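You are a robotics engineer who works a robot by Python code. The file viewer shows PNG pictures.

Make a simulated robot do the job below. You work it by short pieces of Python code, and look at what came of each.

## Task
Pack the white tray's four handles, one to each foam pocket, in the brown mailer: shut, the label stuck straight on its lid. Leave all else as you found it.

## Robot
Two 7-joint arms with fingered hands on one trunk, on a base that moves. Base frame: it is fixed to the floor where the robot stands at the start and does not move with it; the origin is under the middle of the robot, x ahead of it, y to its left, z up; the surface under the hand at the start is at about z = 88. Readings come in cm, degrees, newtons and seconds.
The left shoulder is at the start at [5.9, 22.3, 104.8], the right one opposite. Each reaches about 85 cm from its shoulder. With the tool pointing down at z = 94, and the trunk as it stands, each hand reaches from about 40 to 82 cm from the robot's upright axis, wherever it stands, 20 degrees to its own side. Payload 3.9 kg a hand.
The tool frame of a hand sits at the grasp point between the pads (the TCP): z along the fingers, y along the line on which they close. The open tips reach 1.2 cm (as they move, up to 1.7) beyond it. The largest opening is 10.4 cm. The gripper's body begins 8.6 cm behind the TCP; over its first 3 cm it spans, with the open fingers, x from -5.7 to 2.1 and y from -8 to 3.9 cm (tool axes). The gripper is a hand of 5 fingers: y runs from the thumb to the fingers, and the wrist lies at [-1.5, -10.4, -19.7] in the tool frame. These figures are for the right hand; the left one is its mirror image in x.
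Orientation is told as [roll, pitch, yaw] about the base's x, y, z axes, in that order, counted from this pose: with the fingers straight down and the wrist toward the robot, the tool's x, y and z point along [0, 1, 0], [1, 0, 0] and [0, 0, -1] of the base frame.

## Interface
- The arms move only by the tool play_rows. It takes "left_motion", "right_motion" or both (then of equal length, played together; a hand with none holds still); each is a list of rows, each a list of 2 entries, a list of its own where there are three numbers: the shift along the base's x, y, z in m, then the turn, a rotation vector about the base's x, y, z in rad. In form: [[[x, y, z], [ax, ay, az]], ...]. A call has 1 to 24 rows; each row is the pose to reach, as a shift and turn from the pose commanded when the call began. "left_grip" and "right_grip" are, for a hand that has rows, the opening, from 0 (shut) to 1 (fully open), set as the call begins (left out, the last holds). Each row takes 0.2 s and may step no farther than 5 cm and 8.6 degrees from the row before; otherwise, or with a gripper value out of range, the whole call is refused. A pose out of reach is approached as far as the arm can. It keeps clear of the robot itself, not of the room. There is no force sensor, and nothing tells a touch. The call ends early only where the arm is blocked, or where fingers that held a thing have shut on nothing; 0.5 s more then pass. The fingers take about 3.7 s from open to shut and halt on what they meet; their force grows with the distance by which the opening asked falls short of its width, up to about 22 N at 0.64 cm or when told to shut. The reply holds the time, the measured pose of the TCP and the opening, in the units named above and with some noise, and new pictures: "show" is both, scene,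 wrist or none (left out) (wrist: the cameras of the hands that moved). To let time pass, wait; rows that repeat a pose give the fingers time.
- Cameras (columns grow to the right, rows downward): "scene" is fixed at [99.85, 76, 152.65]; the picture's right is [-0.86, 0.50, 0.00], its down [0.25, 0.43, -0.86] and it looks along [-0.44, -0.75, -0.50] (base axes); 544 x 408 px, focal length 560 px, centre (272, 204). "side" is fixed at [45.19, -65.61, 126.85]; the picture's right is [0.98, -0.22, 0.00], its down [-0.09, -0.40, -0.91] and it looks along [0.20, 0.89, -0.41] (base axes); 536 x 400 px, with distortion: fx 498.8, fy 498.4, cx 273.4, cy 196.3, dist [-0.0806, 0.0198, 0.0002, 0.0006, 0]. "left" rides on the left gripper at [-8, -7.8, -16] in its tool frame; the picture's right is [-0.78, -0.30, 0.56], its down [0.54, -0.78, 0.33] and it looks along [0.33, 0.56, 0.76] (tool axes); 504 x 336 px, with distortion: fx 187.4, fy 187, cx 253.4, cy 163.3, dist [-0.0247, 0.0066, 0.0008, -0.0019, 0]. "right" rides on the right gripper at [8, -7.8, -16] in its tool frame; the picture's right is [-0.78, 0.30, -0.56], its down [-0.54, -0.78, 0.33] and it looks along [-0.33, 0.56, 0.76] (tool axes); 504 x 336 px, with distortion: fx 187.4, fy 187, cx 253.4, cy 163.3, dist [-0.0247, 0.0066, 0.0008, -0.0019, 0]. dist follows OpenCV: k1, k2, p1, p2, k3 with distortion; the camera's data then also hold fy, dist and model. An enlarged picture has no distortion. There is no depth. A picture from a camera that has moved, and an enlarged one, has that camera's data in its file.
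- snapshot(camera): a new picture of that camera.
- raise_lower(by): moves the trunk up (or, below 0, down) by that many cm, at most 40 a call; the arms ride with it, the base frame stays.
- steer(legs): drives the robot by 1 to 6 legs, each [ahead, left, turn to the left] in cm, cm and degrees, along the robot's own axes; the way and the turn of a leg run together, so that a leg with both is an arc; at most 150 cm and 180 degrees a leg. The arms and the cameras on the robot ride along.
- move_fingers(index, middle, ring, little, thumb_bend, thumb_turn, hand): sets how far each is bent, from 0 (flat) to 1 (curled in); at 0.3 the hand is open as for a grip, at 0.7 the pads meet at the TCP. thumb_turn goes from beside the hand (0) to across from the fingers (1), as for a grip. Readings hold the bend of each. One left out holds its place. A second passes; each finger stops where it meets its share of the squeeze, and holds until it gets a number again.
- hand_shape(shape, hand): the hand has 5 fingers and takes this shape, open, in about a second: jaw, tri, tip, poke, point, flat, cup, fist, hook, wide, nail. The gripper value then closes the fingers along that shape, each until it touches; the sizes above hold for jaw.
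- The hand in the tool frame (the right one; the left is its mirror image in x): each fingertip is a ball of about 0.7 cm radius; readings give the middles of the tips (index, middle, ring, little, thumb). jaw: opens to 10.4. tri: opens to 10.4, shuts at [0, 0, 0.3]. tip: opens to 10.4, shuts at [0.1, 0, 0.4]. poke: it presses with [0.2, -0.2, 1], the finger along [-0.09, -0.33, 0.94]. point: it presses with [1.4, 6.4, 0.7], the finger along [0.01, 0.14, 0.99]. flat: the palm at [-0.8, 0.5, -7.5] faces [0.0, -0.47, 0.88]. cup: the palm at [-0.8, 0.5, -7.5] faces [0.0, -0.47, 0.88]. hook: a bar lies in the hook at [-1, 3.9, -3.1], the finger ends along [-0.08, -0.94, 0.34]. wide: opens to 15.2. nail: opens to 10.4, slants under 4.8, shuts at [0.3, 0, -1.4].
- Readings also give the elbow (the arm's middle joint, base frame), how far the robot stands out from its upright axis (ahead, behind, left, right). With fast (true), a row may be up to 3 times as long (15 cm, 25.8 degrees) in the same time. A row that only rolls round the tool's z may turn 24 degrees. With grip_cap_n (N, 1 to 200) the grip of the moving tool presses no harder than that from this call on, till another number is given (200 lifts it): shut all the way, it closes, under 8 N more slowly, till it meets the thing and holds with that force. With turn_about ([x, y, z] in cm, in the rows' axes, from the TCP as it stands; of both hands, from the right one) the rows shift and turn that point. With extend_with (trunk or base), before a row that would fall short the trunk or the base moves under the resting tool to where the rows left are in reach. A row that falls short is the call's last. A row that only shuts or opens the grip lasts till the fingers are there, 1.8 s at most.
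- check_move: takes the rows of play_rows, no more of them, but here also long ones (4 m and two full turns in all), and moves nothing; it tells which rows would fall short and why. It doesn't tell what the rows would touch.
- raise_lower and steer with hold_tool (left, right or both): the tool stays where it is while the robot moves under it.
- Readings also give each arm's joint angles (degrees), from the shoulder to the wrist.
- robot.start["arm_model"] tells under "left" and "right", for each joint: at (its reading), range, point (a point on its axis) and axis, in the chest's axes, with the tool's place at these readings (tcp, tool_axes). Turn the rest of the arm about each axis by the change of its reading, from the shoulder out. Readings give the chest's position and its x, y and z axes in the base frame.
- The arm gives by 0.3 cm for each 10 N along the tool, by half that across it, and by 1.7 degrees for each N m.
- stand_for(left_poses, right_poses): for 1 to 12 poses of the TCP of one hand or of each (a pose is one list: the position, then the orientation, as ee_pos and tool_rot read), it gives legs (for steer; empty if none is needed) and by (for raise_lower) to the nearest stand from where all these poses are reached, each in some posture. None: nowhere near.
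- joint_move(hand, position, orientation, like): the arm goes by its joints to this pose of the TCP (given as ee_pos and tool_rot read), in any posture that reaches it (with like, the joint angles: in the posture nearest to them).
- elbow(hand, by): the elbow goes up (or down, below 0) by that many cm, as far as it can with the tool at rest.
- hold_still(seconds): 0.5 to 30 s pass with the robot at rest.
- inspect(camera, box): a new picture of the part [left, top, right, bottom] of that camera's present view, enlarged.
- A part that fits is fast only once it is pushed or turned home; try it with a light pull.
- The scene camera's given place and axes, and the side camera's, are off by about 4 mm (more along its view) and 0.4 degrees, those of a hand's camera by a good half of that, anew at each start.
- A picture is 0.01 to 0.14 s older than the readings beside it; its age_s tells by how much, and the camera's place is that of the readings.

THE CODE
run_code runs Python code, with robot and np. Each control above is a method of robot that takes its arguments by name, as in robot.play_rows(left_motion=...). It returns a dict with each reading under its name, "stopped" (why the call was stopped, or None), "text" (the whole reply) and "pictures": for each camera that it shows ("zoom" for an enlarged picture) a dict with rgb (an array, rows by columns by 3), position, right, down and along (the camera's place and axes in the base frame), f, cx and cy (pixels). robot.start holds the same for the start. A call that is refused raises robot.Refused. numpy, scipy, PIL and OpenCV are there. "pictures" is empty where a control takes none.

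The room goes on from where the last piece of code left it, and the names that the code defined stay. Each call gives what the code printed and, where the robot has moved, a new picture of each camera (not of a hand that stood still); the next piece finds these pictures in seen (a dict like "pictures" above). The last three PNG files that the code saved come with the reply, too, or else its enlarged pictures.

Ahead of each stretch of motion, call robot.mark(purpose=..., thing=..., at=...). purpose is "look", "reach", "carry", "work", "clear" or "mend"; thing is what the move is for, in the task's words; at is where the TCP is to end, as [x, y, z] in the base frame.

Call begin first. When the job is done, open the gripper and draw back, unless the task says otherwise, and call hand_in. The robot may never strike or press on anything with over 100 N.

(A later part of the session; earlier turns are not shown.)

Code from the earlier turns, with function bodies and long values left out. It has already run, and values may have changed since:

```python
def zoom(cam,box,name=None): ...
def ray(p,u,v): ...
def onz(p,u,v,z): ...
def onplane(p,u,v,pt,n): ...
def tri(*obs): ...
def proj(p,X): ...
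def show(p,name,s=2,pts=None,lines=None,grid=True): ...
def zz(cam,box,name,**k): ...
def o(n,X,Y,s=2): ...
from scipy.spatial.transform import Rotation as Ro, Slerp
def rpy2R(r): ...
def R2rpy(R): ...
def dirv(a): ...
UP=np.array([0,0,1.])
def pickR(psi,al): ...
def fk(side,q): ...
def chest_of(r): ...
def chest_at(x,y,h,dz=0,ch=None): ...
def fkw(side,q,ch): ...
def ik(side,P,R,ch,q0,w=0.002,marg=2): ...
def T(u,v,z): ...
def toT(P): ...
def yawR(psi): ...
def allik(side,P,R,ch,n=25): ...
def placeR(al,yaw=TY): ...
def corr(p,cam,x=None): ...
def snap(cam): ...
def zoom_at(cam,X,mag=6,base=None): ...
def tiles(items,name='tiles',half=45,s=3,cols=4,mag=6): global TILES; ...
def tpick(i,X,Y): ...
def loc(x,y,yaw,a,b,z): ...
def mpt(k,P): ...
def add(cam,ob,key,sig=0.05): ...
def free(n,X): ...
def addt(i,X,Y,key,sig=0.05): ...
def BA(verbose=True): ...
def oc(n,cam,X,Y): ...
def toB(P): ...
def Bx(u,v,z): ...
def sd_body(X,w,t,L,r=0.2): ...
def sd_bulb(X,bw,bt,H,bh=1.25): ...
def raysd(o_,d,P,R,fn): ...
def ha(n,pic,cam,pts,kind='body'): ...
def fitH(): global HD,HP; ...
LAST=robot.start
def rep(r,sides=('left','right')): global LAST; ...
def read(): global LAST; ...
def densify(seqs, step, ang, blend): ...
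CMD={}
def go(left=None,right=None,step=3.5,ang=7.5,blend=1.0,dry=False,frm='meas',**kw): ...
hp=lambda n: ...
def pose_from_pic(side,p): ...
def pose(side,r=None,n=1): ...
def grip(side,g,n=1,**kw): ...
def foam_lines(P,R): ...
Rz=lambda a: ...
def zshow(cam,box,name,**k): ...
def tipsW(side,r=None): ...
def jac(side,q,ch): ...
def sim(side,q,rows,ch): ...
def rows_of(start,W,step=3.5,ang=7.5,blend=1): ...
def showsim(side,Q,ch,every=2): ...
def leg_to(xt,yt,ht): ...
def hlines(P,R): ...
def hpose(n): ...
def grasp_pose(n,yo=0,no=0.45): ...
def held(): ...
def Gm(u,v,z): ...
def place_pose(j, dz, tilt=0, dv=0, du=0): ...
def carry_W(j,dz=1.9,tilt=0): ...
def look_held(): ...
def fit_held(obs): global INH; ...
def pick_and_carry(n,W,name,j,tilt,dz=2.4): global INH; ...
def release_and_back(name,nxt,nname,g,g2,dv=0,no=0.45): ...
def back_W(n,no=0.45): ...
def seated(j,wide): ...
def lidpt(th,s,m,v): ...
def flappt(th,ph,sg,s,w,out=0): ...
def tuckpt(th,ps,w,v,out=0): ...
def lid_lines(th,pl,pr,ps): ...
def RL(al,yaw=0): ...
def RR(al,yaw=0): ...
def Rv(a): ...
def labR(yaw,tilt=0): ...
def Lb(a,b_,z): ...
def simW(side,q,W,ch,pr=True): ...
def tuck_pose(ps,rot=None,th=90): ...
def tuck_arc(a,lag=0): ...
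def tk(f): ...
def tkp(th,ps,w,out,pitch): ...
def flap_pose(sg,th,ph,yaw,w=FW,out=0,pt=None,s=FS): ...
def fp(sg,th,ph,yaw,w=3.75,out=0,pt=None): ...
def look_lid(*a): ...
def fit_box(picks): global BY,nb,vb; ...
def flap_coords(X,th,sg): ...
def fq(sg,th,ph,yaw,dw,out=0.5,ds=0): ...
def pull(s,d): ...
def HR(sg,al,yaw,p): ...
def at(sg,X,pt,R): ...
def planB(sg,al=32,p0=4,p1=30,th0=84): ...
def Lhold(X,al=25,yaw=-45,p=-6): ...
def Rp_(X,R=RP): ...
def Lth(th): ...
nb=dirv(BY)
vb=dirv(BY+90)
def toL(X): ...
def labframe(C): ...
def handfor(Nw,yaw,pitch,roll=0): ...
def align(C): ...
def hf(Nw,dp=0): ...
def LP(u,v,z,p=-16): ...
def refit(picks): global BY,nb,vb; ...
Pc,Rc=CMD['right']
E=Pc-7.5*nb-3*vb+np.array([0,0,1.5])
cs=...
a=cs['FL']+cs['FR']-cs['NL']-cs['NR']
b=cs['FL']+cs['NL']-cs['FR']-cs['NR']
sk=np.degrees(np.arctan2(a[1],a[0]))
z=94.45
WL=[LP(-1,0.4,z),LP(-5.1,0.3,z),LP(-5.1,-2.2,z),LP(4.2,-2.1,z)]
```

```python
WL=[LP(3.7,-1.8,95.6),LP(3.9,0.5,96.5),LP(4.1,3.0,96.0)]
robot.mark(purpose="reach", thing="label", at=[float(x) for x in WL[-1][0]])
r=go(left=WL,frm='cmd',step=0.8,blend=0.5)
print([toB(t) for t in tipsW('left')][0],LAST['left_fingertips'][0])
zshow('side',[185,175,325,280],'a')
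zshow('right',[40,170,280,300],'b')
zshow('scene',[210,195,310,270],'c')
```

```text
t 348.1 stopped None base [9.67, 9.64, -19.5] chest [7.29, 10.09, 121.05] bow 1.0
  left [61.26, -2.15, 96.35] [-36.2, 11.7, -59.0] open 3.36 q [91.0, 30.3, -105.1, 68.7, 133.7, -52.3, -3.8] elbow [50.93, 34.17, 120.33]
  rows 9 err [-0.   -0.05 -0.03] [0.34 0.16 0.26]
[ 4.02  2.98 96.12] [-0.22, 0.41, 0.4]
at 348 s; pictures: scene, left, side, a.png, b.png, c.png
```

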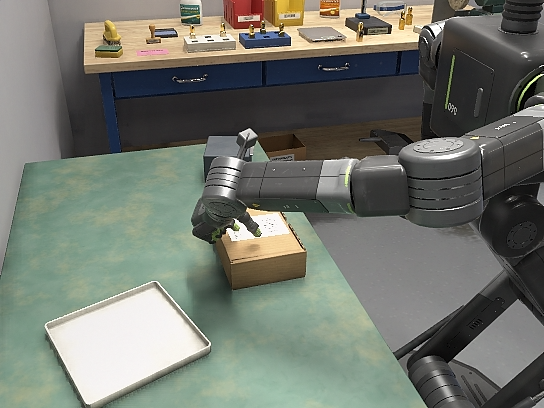

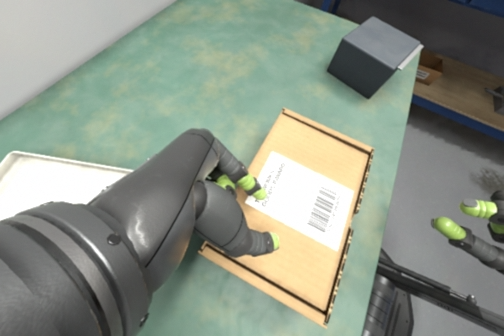

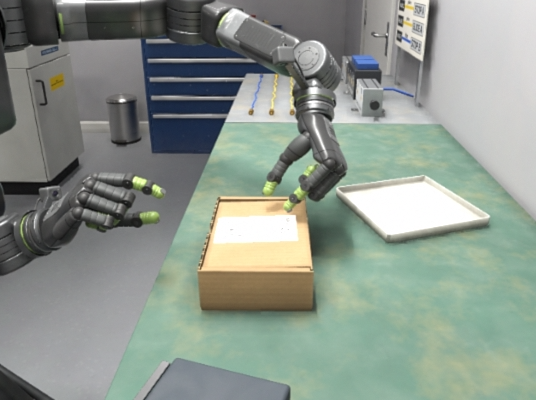

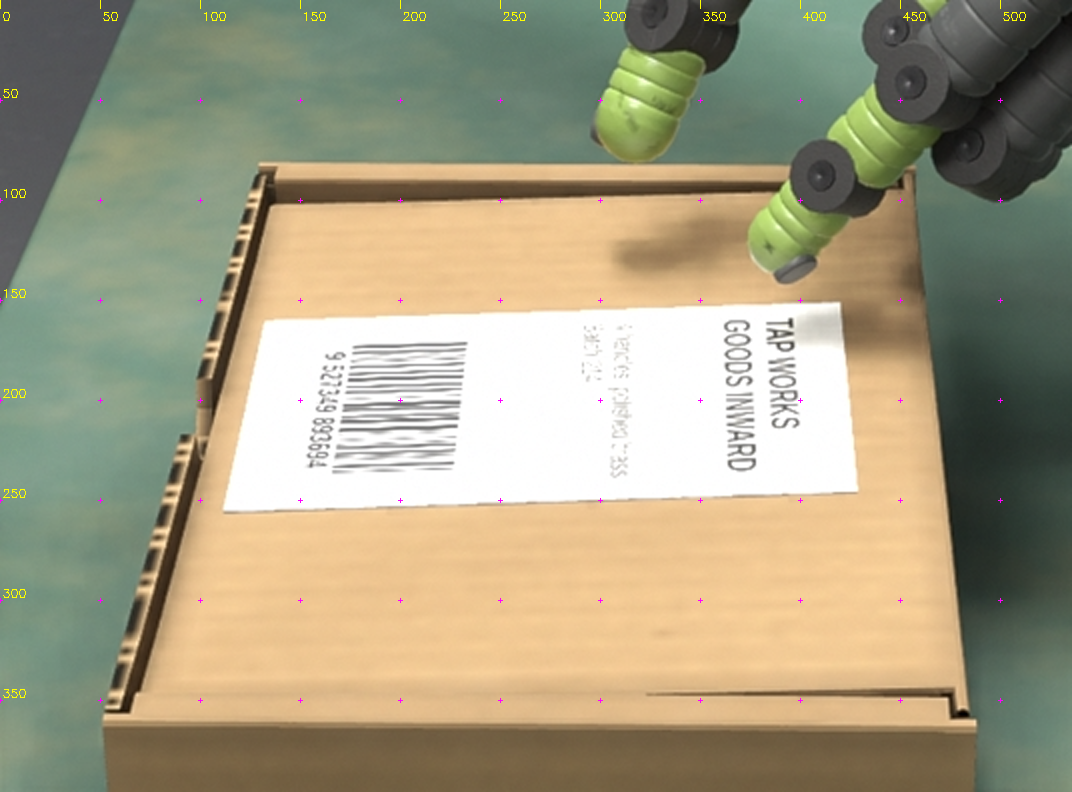

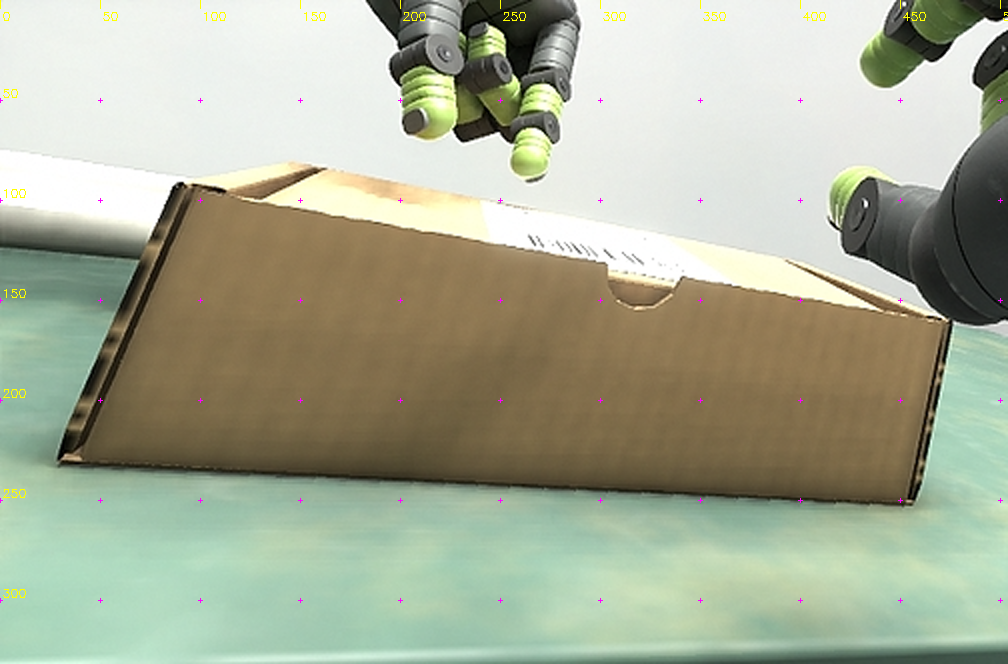

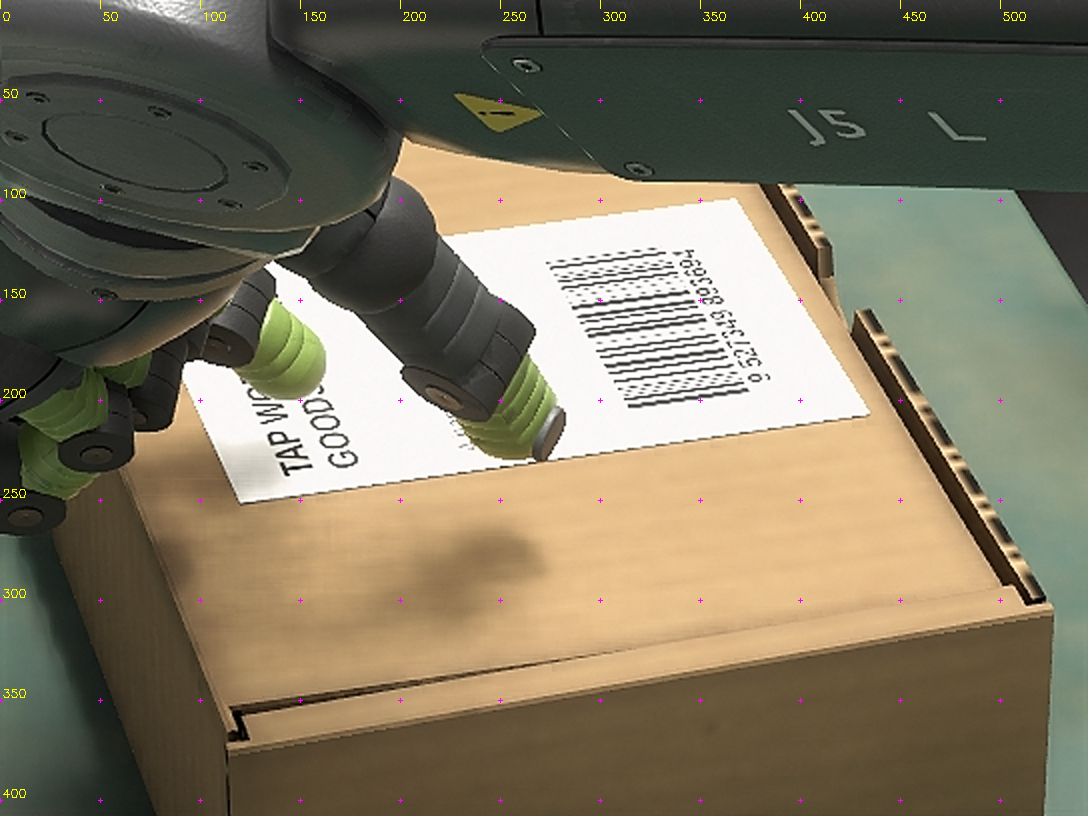

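```python
cs=dict(NL=toB(tri(oc('a','side',264,321),oc('c','scene',870,414))[0]),NR=toB(tri(oc('a','side',224,511),oc('c','scene',736,198))[0]),FL=toB(tri(oc('a','side',839,303),oc('c','scene',241,504))[0]))
print(cs)
print('notch R',toB(tri(oc('a','side',180,436),oc('b','right',683,277),oc('c','scene',832,240))[0]),'notch L',toB(tri(oc('a','side',196,379),oc('b','right',607,265),oc('c','scene',870,309))[0]))
def zc(u): return 94.96-0.042*(6.9-u)
WL=[LP(4.2,3.0,zc(4.2)-0.38),LP(-1.2,2.9,zc(-1.2)-0.36)]
robot.mark(purpose="work", thing="label", at=[float(x) for x in LP(-5.0,2.8,zc(-5)-0.35)[0]])
r=go(left=WL,frm='cmd',step=0.4,blend=0.3)
print([toB(t) for t in tipsW('left')],LAST['left_fingertips'][0])
zshow('side',[185,175,325,280],'a')
zshow('scene',[210,195,310,270],'c')
```

```text
{'NL': array([-6.14,  4.02, 93.65]), 'NR': array([-6.01, -3.57, 93.67]), 'FL': array([ 5.23,  4.22, 94.01])}
notch R [-7.08 -1.08 94.02] notch L [-7.08  1.18 93.97]
t 352.1 stopped None base [9.67, 9.64, -19.5] chest [7.39, 10.24, 120.82] bow 1.0
  left [56.3, -1.04, 95.09] [-36.2, 11.3, -58.9] open 3.15 q [93.0, 36.0, -109.6, 84.3, 130.0, -43.0, 2.8] elbow [50.36, 37.44, 121.2]
  rows 19 err [ 0.27 -0.17  0.21] [-0.02 -0.3   0.44]
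[array([-1.08,  3.03, 94.7 ]), array([ 2.33,  5.81, 99.17]), array([ 3.46,  7.23, 98.69]), array([ 4.34,  8.19, 98.54]), array([-3.92,  6.63, 95.31])] [-0.18, 0.19, 0.33]
at 352 s; pictures: scene, left, side, a.png, c.png
```

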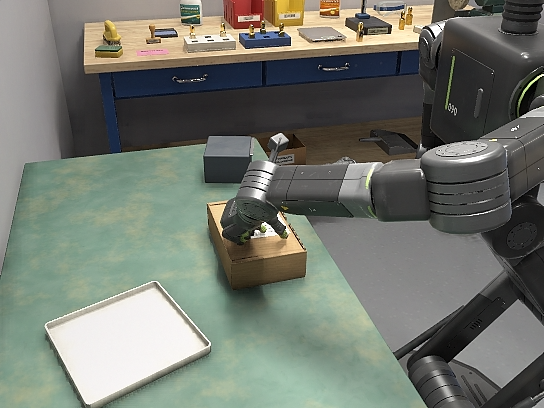

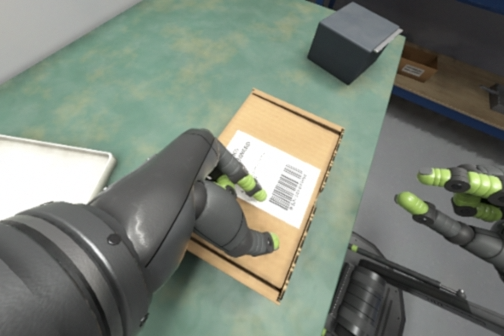

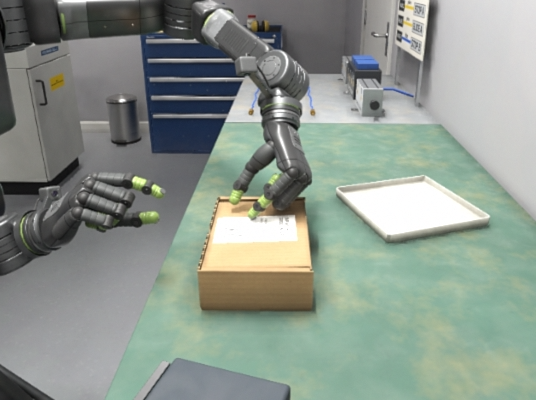

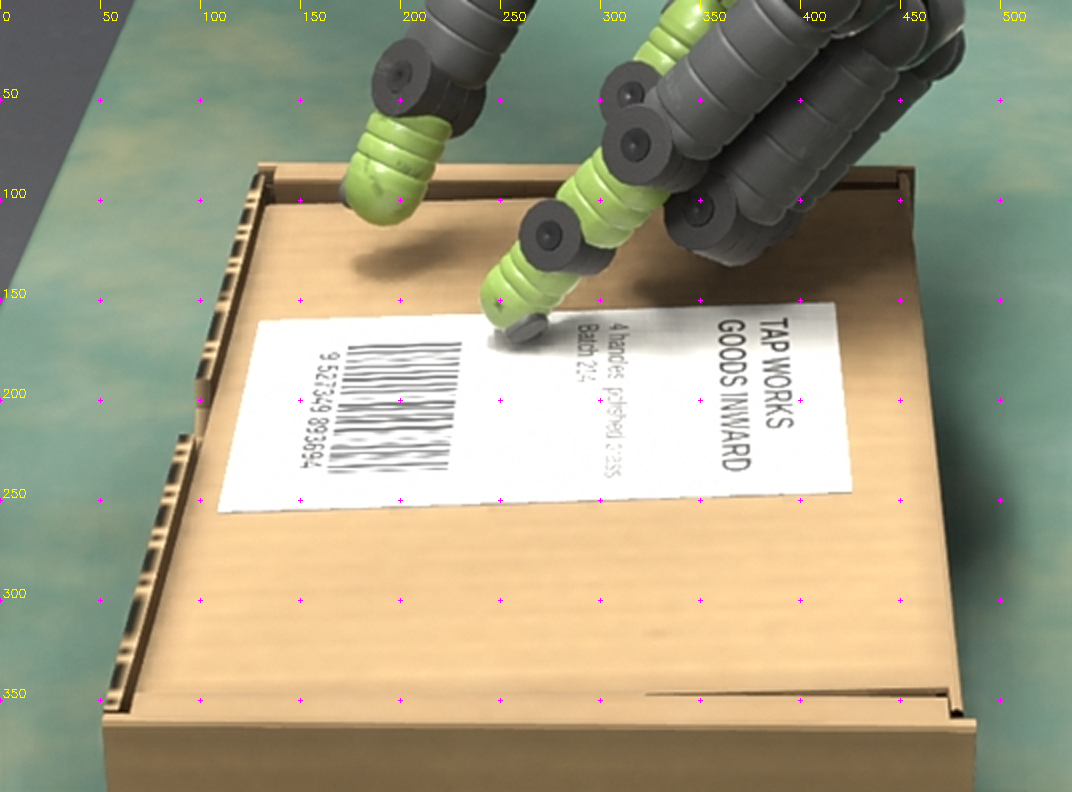

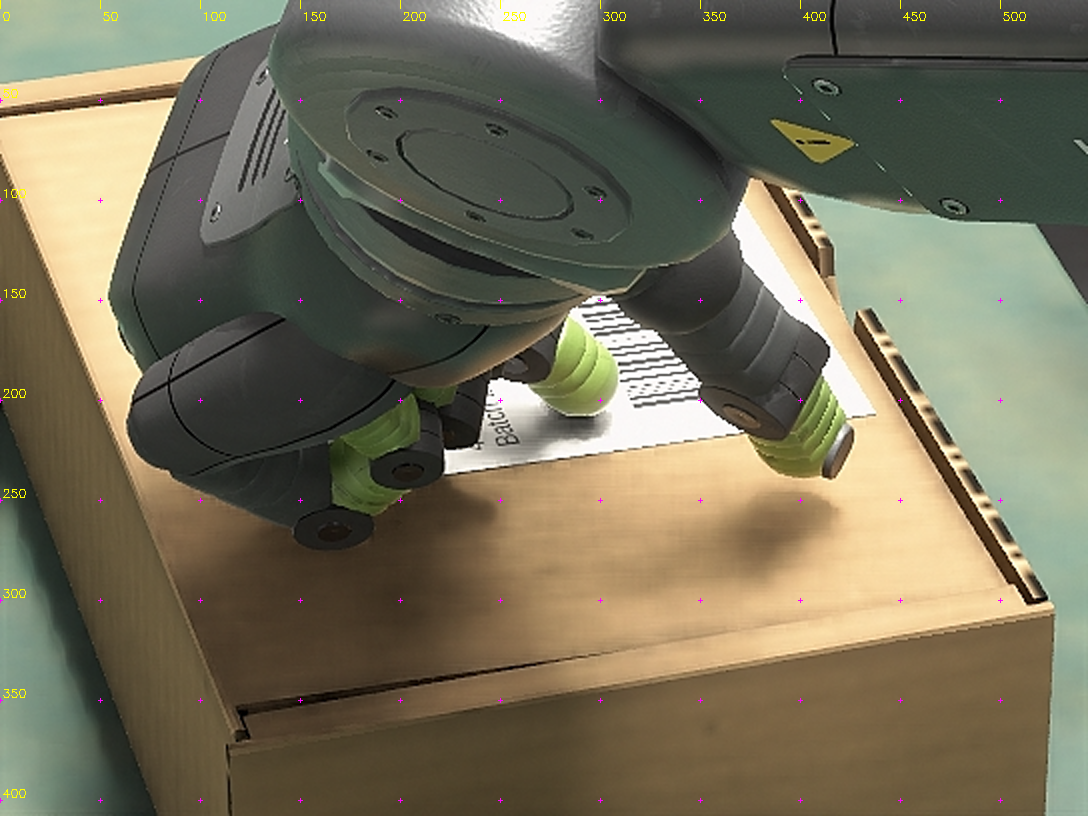

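```python
def zc(u): return 94.95-0.029*(6.9-u)
def on(u,v,d=0.42): return LP(u,v,zc(u)-d)
WL=[on(-5.0,2.8),on(-4.9,0.3),on(-4.2,-0.2,-0.7),on(0.6,-2.3,-0.9),on(1.2,-2.4),on(-4.9,-2.4)]
robot.mark(purpose="work", thing="label", at=[float(x) for x in WL[-1][0]])
r=go(left=WL,frm='cmd',step=0.48,blend=0.4)
print([toB(t) for t in tipsW('left')],LAST['left_fingertips'][0])
zshow('side',[185,175,325,280],'a')
zshow('right',[40,170,280,300],'b')
```

```text
t 361.7 stopped None base [9.67, 9.64, -19.5] chest [7.29, 10.2, 121.04] bow 1.0
  left [51.45, -5.29, 94.86] [-36.3, 11.3, -58.9] open 3.16 q [95.6, 30.9, -113.6, 91.0, 125.4, -34.6, 13.7] elbow [50.83, 34.71, 122.52]
  rows 44 err [ 0.21 -0.21  0.27] [ 0.   -0.11  0.39]
[array([-4.82, -2.37, 94.67]), array([-1.39,  0.46, 99.14]), array([-0.26,  1.88, 98.66]), array([ 0.62,  2.83, 98.51]), array([-7.65,  1.28, 95.31])] [-0.2, 0.23, 0.36]
at 362 s; pictures: scene, left, side, a.png, b.png
```

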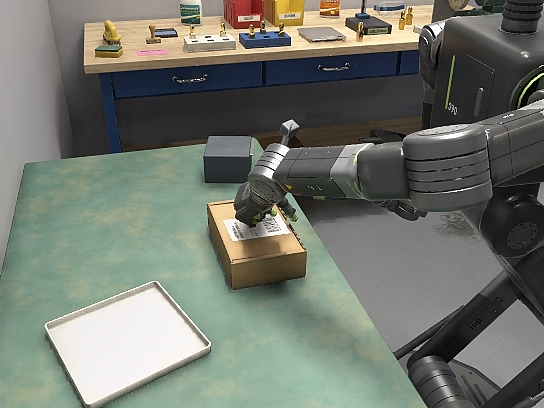

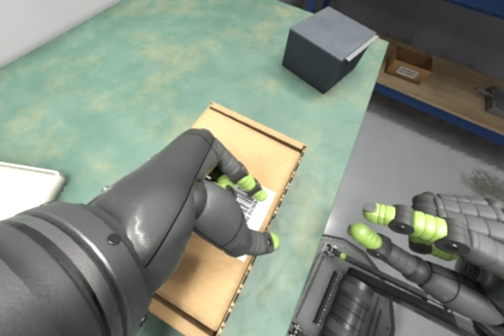

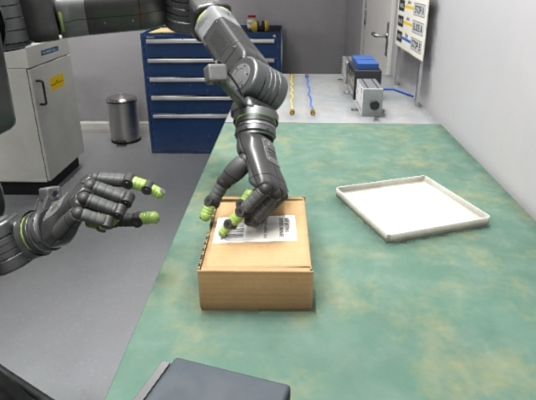

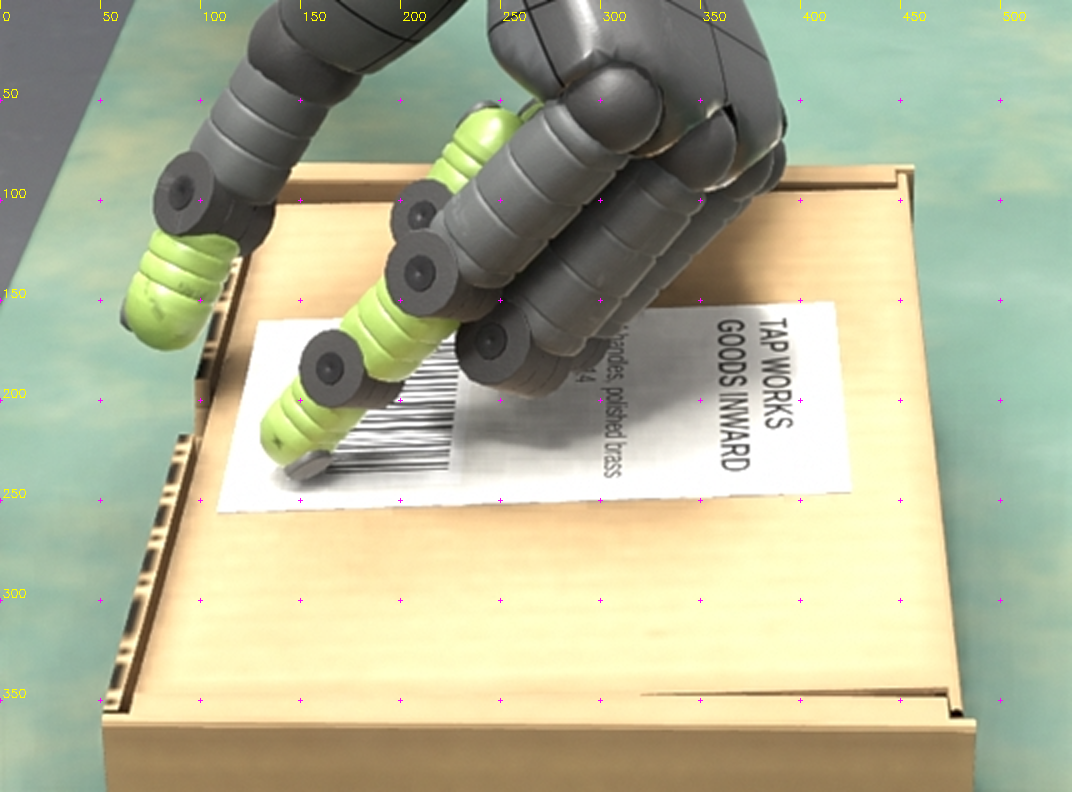

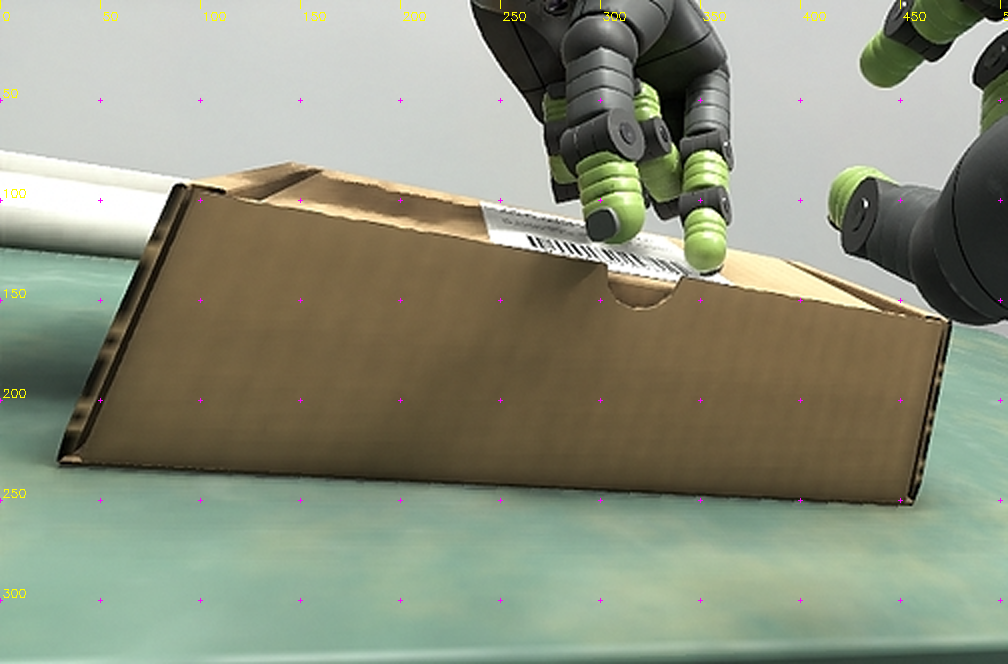

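```python
TH=np.array(LAST['left_fingertips'][4]); RLp=HR(1,25,-45,-16)
def LT(u,v,z): return Bx(u,v,z)-RLp@TH,RLp
WL=[on(-4.7,-2.4,-1.0),LT(-2,0.6,97.6),LT(1.5,0.35,96.6)]
robot.mark(purpose="reach", thing="label", at=[float(x) for x in LT(1.5,0.35,94.55)[0]])
r=go(left=WL,frm='cmd',step=1.5,blend=1.0)
r=robot.move_fingers(index=0.88,hand='left'); rep(r,['left'])
print([toB(t) for t in tipsW('left')],LAST['left_fingertips'])
zshow('side',[185,165,345,285],'a')
```

```text
t 363.9 stopped None base [9.67, 9.64, -19.5] chest [7.27, 10.05, 121.02] bow 1.0
  left [60.1, -8.51, 96.29] [-36.4, 11.8, -59.1] open 3.33 q [90.9, 20.8, -106.0, 62.8, 134.4, -50.2, -0.8] elbow [51.21, 28.72, 120.35]
  rows 9 err [-0.03  0.04 -0.08] [0.4  0.12 0.27]
t 364.9 stopped None base [9.67, 9.64, -19.5] chest [7.27, 10.05, 121.02] bow 1.0
  left [60.11, -8.5, 96.29] [-36.4, 11.8, -59.1] open 3.68 q [90.9, 20.9, -106.0, 62.9, 134.4, -50.1, -0.7] elbow [51.21, 28.72, 120.35]
[array([ 4.3 , -3.97, 95.95]), array([  7.74,  -0.47, 100.35]), array([ 8.87,  0.95, 99.87]), array([ 9.75,  1.91, 99.72]), array([ 1.46,  0.38, 96.55])] [[-0.69, 0.71, 0.5], [0.72, -0.28, -5.86], [2.48, -0.41, -6.51], [3.62, -0.45, -7.15], [0.37, -4.4, 0.26]]
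at 365 s; pictures: scene, left, side, a.png
```

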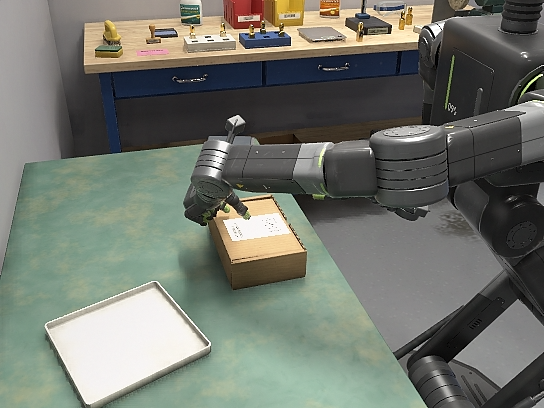

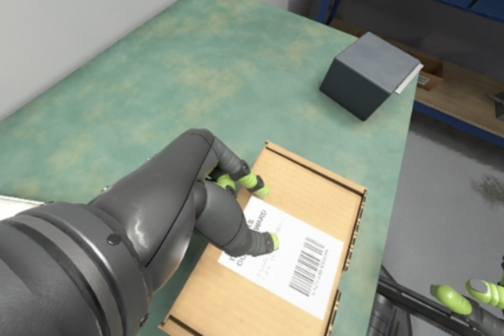

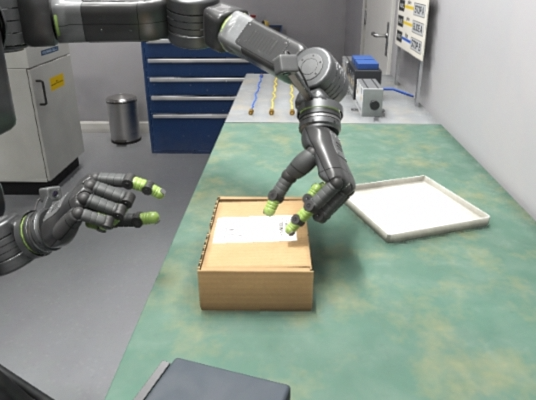

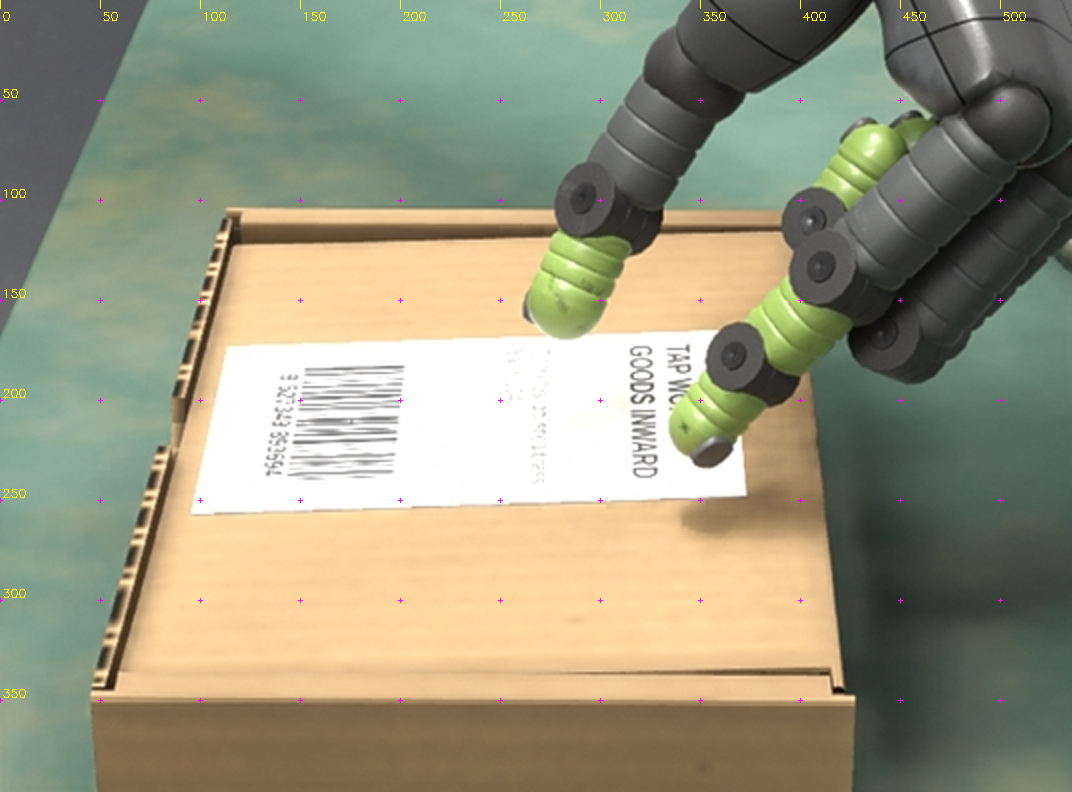

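```python
r=robot.hold_still(seconds=1.5); rep(r,['left'])
print([toB(t) for t in tipsW('left')],LAST['left_fingertips'],LAST['left_bend'])
zshow('side',[185,165,345,285],'a')
```

```text
t 366.4 stopped None base [9.67, 9.64, -19.5] chest [7.27, 10.05, 121.02] bow 1.0
  left [60.11, -8.5, 96.28] [-36.4, 11.8, -59.1] open 4.02 q [90.9, 20.9, -106.0, 62.9, 134.4, -50.1, -0.7] elbow [51.21, 28.72, 120.35]
[array([ 4.44, -4.25, 95.87]), array([  7.74,  -0.47, 100.34]), array([ 8.87,  0.95, 99.86]), array([ 9.75,  1.91, 99.71]), array([ 1.46,  0.38, 96.54])] [[-0.77, 1.02, 0.56], [0.72, -0.28, -5.86], [2.48, -0.41, -6.51], [3.62, -0.45, -7.15], [0.37, -4.4, 0.26]] [0.62, 1.0, 1.0, 1.0, 0.45, 1.0]
at 366 s; pictures: scene, left, side, a.png
```

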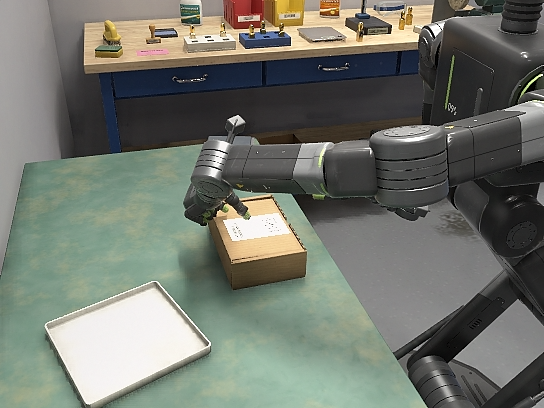

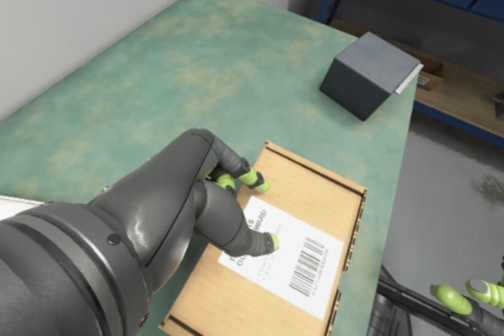

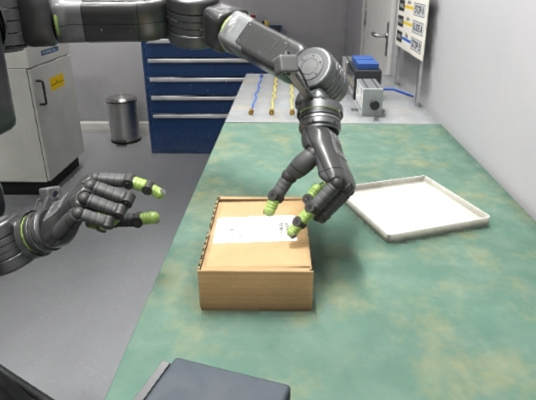

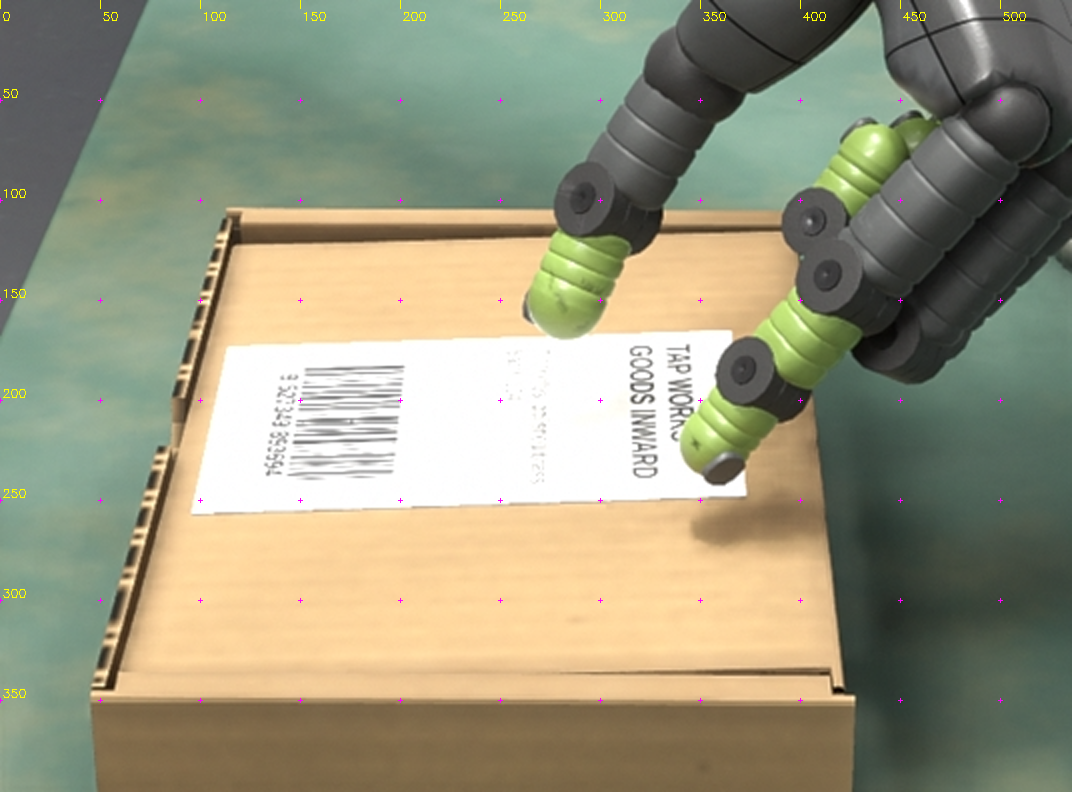

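```python
RLp=Ro.from_rotvec(-np.radians(12)*nb).as_matrix()@HR(1,25,-45,-2)
TL=np.array(LAST['left_fingertips']); B=np.stack([nb,vb,UP]); off=[B@RLp@(t-TL[4]) for t in TL]; print(off)
assert off[0][2]>0.8
WL=[LT(1.5,0.35,95.6),LT(1.5,0.35,94.55)]
go(left=WL,frm='cmd',dry=True)
r=go(left=WL,frm='cmd',step=0.4,ang=5,blend=0.3)
print([toB(t) for t in tipsW('left')],LAST['left_fingertips'],LAST['left_bend'])
zshow('side',[185,175,325,280],'a')
zshow('right',[100,170,240,250],'b')
```

```text
[array([ 3.02, -4.53,  1.07]), array([5.15, 0.24, 5.29]), array([6.38, 1.59, 4.8 ]), array([7.27, 2.53, 4.67]), array([0., 0., 0.])]
4 rows: every row is in reach
left fingertips at the last pose, as now bent (base frame): [[60.0, -9.6, 95.5], [63.2, -5.6, 99.8], [64.6, -4.5, 99.3], [65.6, -3.8, 99.2], [58.0, -4.6, 94.5]]
t 368.6 stopped None base [9.67, 9.64, -19.5] chest [7.22, 10.21, 120.97] bow 1.0
  left [60.27, -8.34, 95.84] [-34.8, -6.4, -57.7] open 4.18 q [84.7, 30.8, -100.0, 76.8, 129.7, -31.6, -9.0] elbow [50.65, 34.22, 117.54]
  rows 8 err [ 0.15 -0.17  0.33] [0.39 0.02 0.19]
[array([ 4.78, -4.42, 95.89]), array([  6.84,   0.44, 100.18]), array([ 8.05,  1.79, 99.7 ]), array([ 8.95,  2.74, 99.57]), array([ 1.69,  0.1 , 94.9 ])] [[-0.76, 1.14, 0.63], [0.72, -0.28, -5.86], [2.48, -0.41, -6.51], [3.62, -0.45, -7.15], [0.32, -4.31, 0.31]] [0.62, 1.0, 1.0, 1.0, 0.44, 1.0]
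at 369 s; pictures: scene, left, side, a.png, b.png
```

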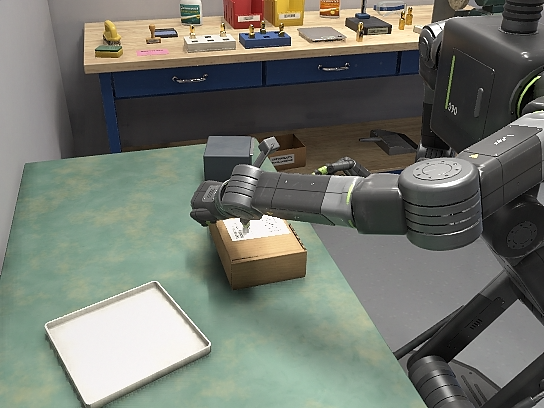

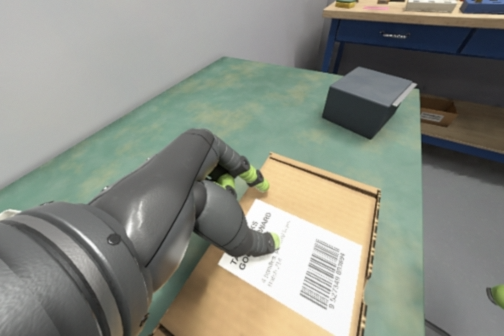

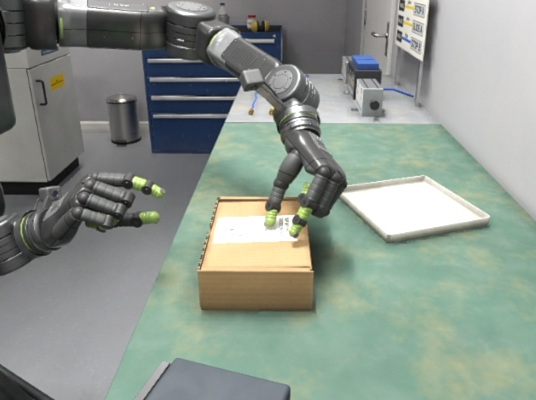

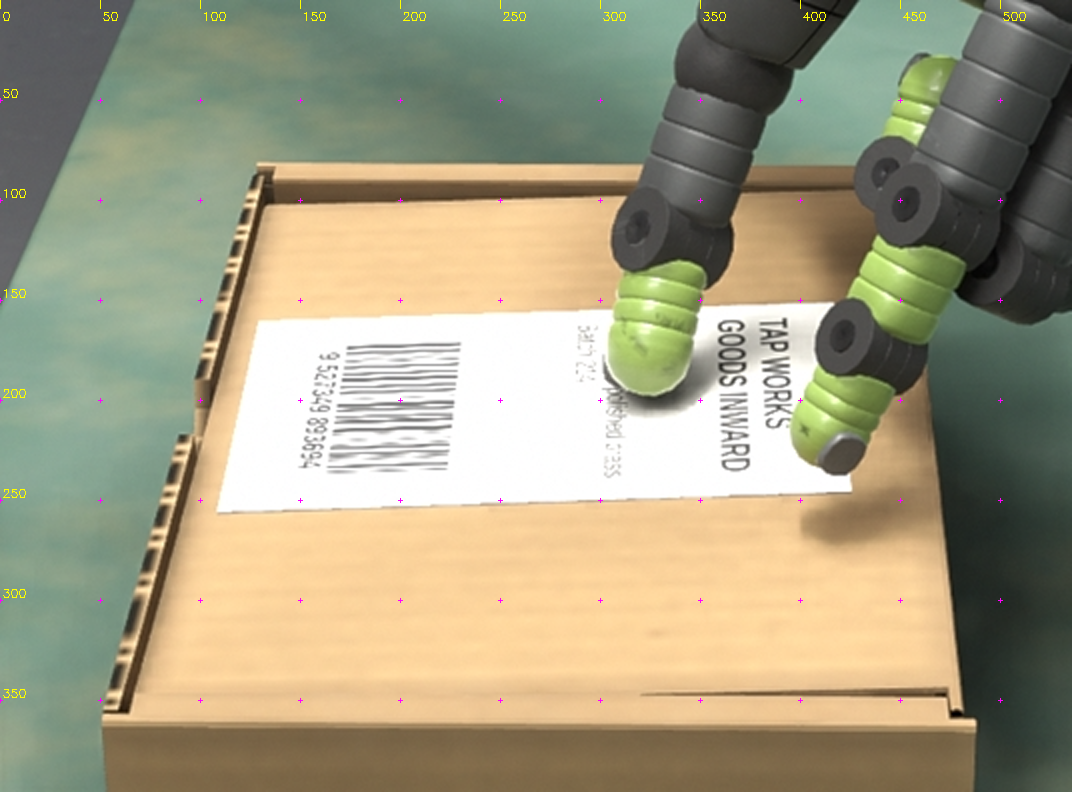

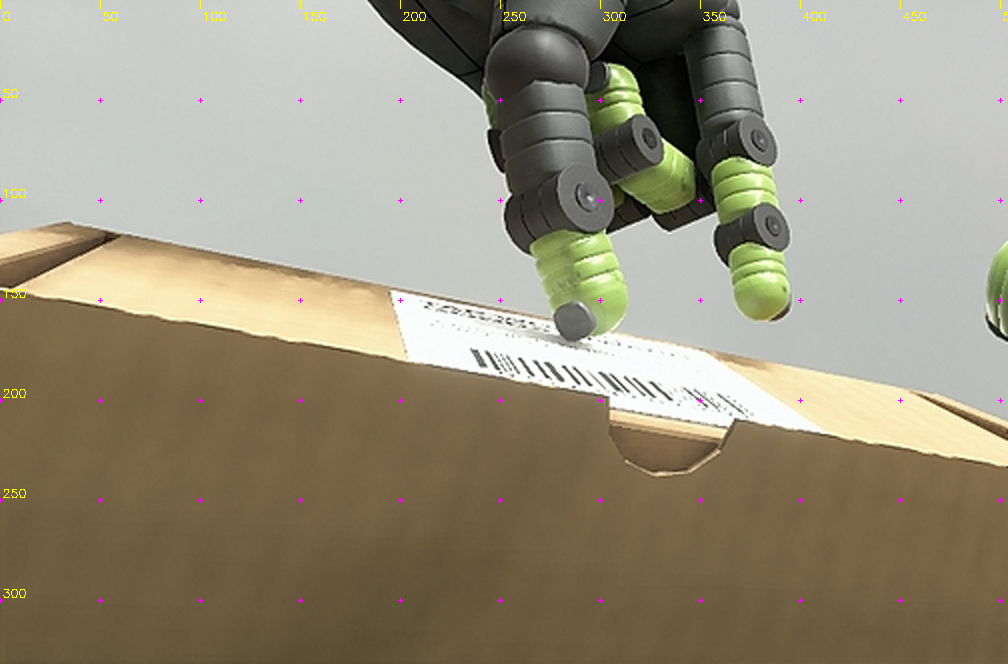

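```python
ch=chest_of(LAST); ql=np.array(LAST['left_joint angles'])
def LT2(u,v,z,R): return Bx(u,v,z)-R@TH,R
for yaw,p in ((-10,-32),(-15,-35),(0,-30)):
    R1=HR(1,25,yaw-8,-5); R2=HR(1,25,yaw,p)
    print(yaw,p,[B@R1@(t-TL[4]) for t in TL[:1]],[B@R2@(t-TL[4]) for t in TL[:4]])
    WL=[LT2(1.6,0.35,96.2,RLp),LT2(3.6,0.35,96.9,R1),LT2(4.0,0.35,95.6,R2),LT2(4.0,0.35,94.6,R2)]
    simW('left',ql,[('w',WL)],ch)
    rows=go(left=WL,frm='cmd',dry='rows',step=0.8,ang=7,blend=0.5)['left']
    print(len(rows),np.array([toB(P+R@TL[0]) for P,R in rows])[:,[0,2]].round(1).tolist())
```

```text
-10 -32 [array([ 4.8 , -2.78, -0.21])] [array([ 4.47, -2.08, -2.54]), array([6.73, 2.14, 2.16]), array([6.81, 4.01, 1.93]), array([7.02, 5.3 , 1.91])]
  w        [  97.   14. -124.   56.  136.  -48.   35.] marg j3 14 |q6|min 18 elb [ 43.  37. 123.] wr [ 65.  20. 112.]
13 [[4.5, 96.0], [4.6, 96.8], [5.0, 97.2], [5.8, 97.1], [6.7, 97.0], [7.5, 96.8], [8.3, 96.6], [8.4, 95.9], [8.5, 95.0], [8.5, 94.1], [8.5, 93.3], [8.5, 92.5], [8.5, 92.1]]
-15 -35 [array([ 4.54, -3.19, -0.19])] [array([ 4.16, -2.52, -2.66]), array([6.97, 1.74, 1.71]), array([7.18, 3.58, 1.38]), array([7.48, 4.85, 1.29])]
  w        [  92.   13. -118.   48.  138.  -56.   27.] marg j3 21 |q6|min 22 elb [ 43.  36. 121.] wr [ 67.  21. 111.]
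13 [[4.5, 96.0], [4.6, 96.8], [5.0, 97.2], [5.8, 97.1], [6.7, 96.9], [7.5, 96.8], [8.1, 96.5], [8.2, 95.6], [8.2, 94.8], [8.2, 94.0], [8.2, 93.1], [8.2, 92.3], [8.2, 91.9]]
0 -30 [array([ 5.2 , -1.9 , -0.24])] [array([ 4.8 , -1.16, -2.53]), array([6.27, 2.9 , 2.62]), array([6.08, 4.77, 2.55]), array([6.09, 6.08, 2.65])]
  w        [ 105.   12. -136.   64.  138.  -40.   49.] marg j3 -4 |q6|min 5 elb [ 42.  36. 127.] wr [ 63.  19. 113.]
15 [[4.5, 96.0], [4.6, 96.7], [4.8, 97.2], [5.5, 97.1], [6.2, 97.0], [6.9, 96.9], [7.6, 96.8], [8.3, 96.7], [8.8, 96.4], [8.8, 95.7], [8.8, 94.8], [8.8, 94.0], [8.8, 93.2], [8.8, 92.4], [8.8, 92.1]]
at 369 s; pictures: none, as the robot has not moved
```

```python
R1=HR(1,25,-23,-8); R2=HR(1,25,-15,-33)
WL=[LT2(1.6,0.35,96.2,RLp),LT2(4.0,0.35,97.0,R1),LT2(4.35,0.35,95.7,R2),LT2(4.35,0.35,94.6,R2)]
robot.mark(purpose="reach", thing="label", at=[float(x) for x in WL[-1][0]])
r=go(left=WL,frm='cmd',step=0.7,ang=6,blend=0.5)
print([toB(t) for t in tipsW('left')],LAST['left_fingertips'][4])
zshow('side',[190,175,345,315],'a')
zshow('right',[100,170,240,250],'c')
if r['stopped'] is None:
    E=LT2(4.95,0.35,94.6,R2)
    robot.mark(purpose="work", thing="label", at=[float(x) for x in E[0]])
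    r=go(left=[E],frm='cmd',step=0.15)
    print([toB(t) for t in tipsW('left')][4],LAST['left_fingertips'][4])
    zshow('side',[190,175,345,315],'b')
```

```text
t 372.1 stopped None base [9.67, 9.64, -19.5] chest [7.29, 10.04, 120.94] bow 1.0
  left [64.13, -7.59, 92.68] [-34.6, 32.3, -30.8] open 2.5 q [92.3, 14.0, -116.8, 50.5, 135.2, -54.2, 29.0] elbow [50.8, 24.79, 120.67]
  rows 15 err [ 0.03 -0.1  -0.  ] [0.07 0.34 0.2 ]
[array([ 8.38, -0.12, 95.51]), array([11.32,  2.01, 96.53]), array([11.53,  3.85, 96.2 ]), array([11.83,  5.12, 96.12]), array([ 4.37,  0.38, 94.66])] [0.47, -4.49, 0.2]
t 373.6 stopped None base [9.67, 9.64, -19.5] chest [7.26, 10.03, 120.93] bow 1.0
  left [64.74, -7.7, 92.61] [-34.5, 32.4, -30.7] open 3.06 q [91.6, 13.1, -116.2, 47.8, 135.4, -55.6, 27.8] elbow [50.89, 24.48, 120.43]
  rows 6 err [-0.05 -0.11 -0.09] [0.33 0.47 0.25]
[ 4.97  0.28 94.52] [0.45, -4.38, 0.24]
at 374 s; pictures: scene, left, side, a.png, c.png, b.png
```

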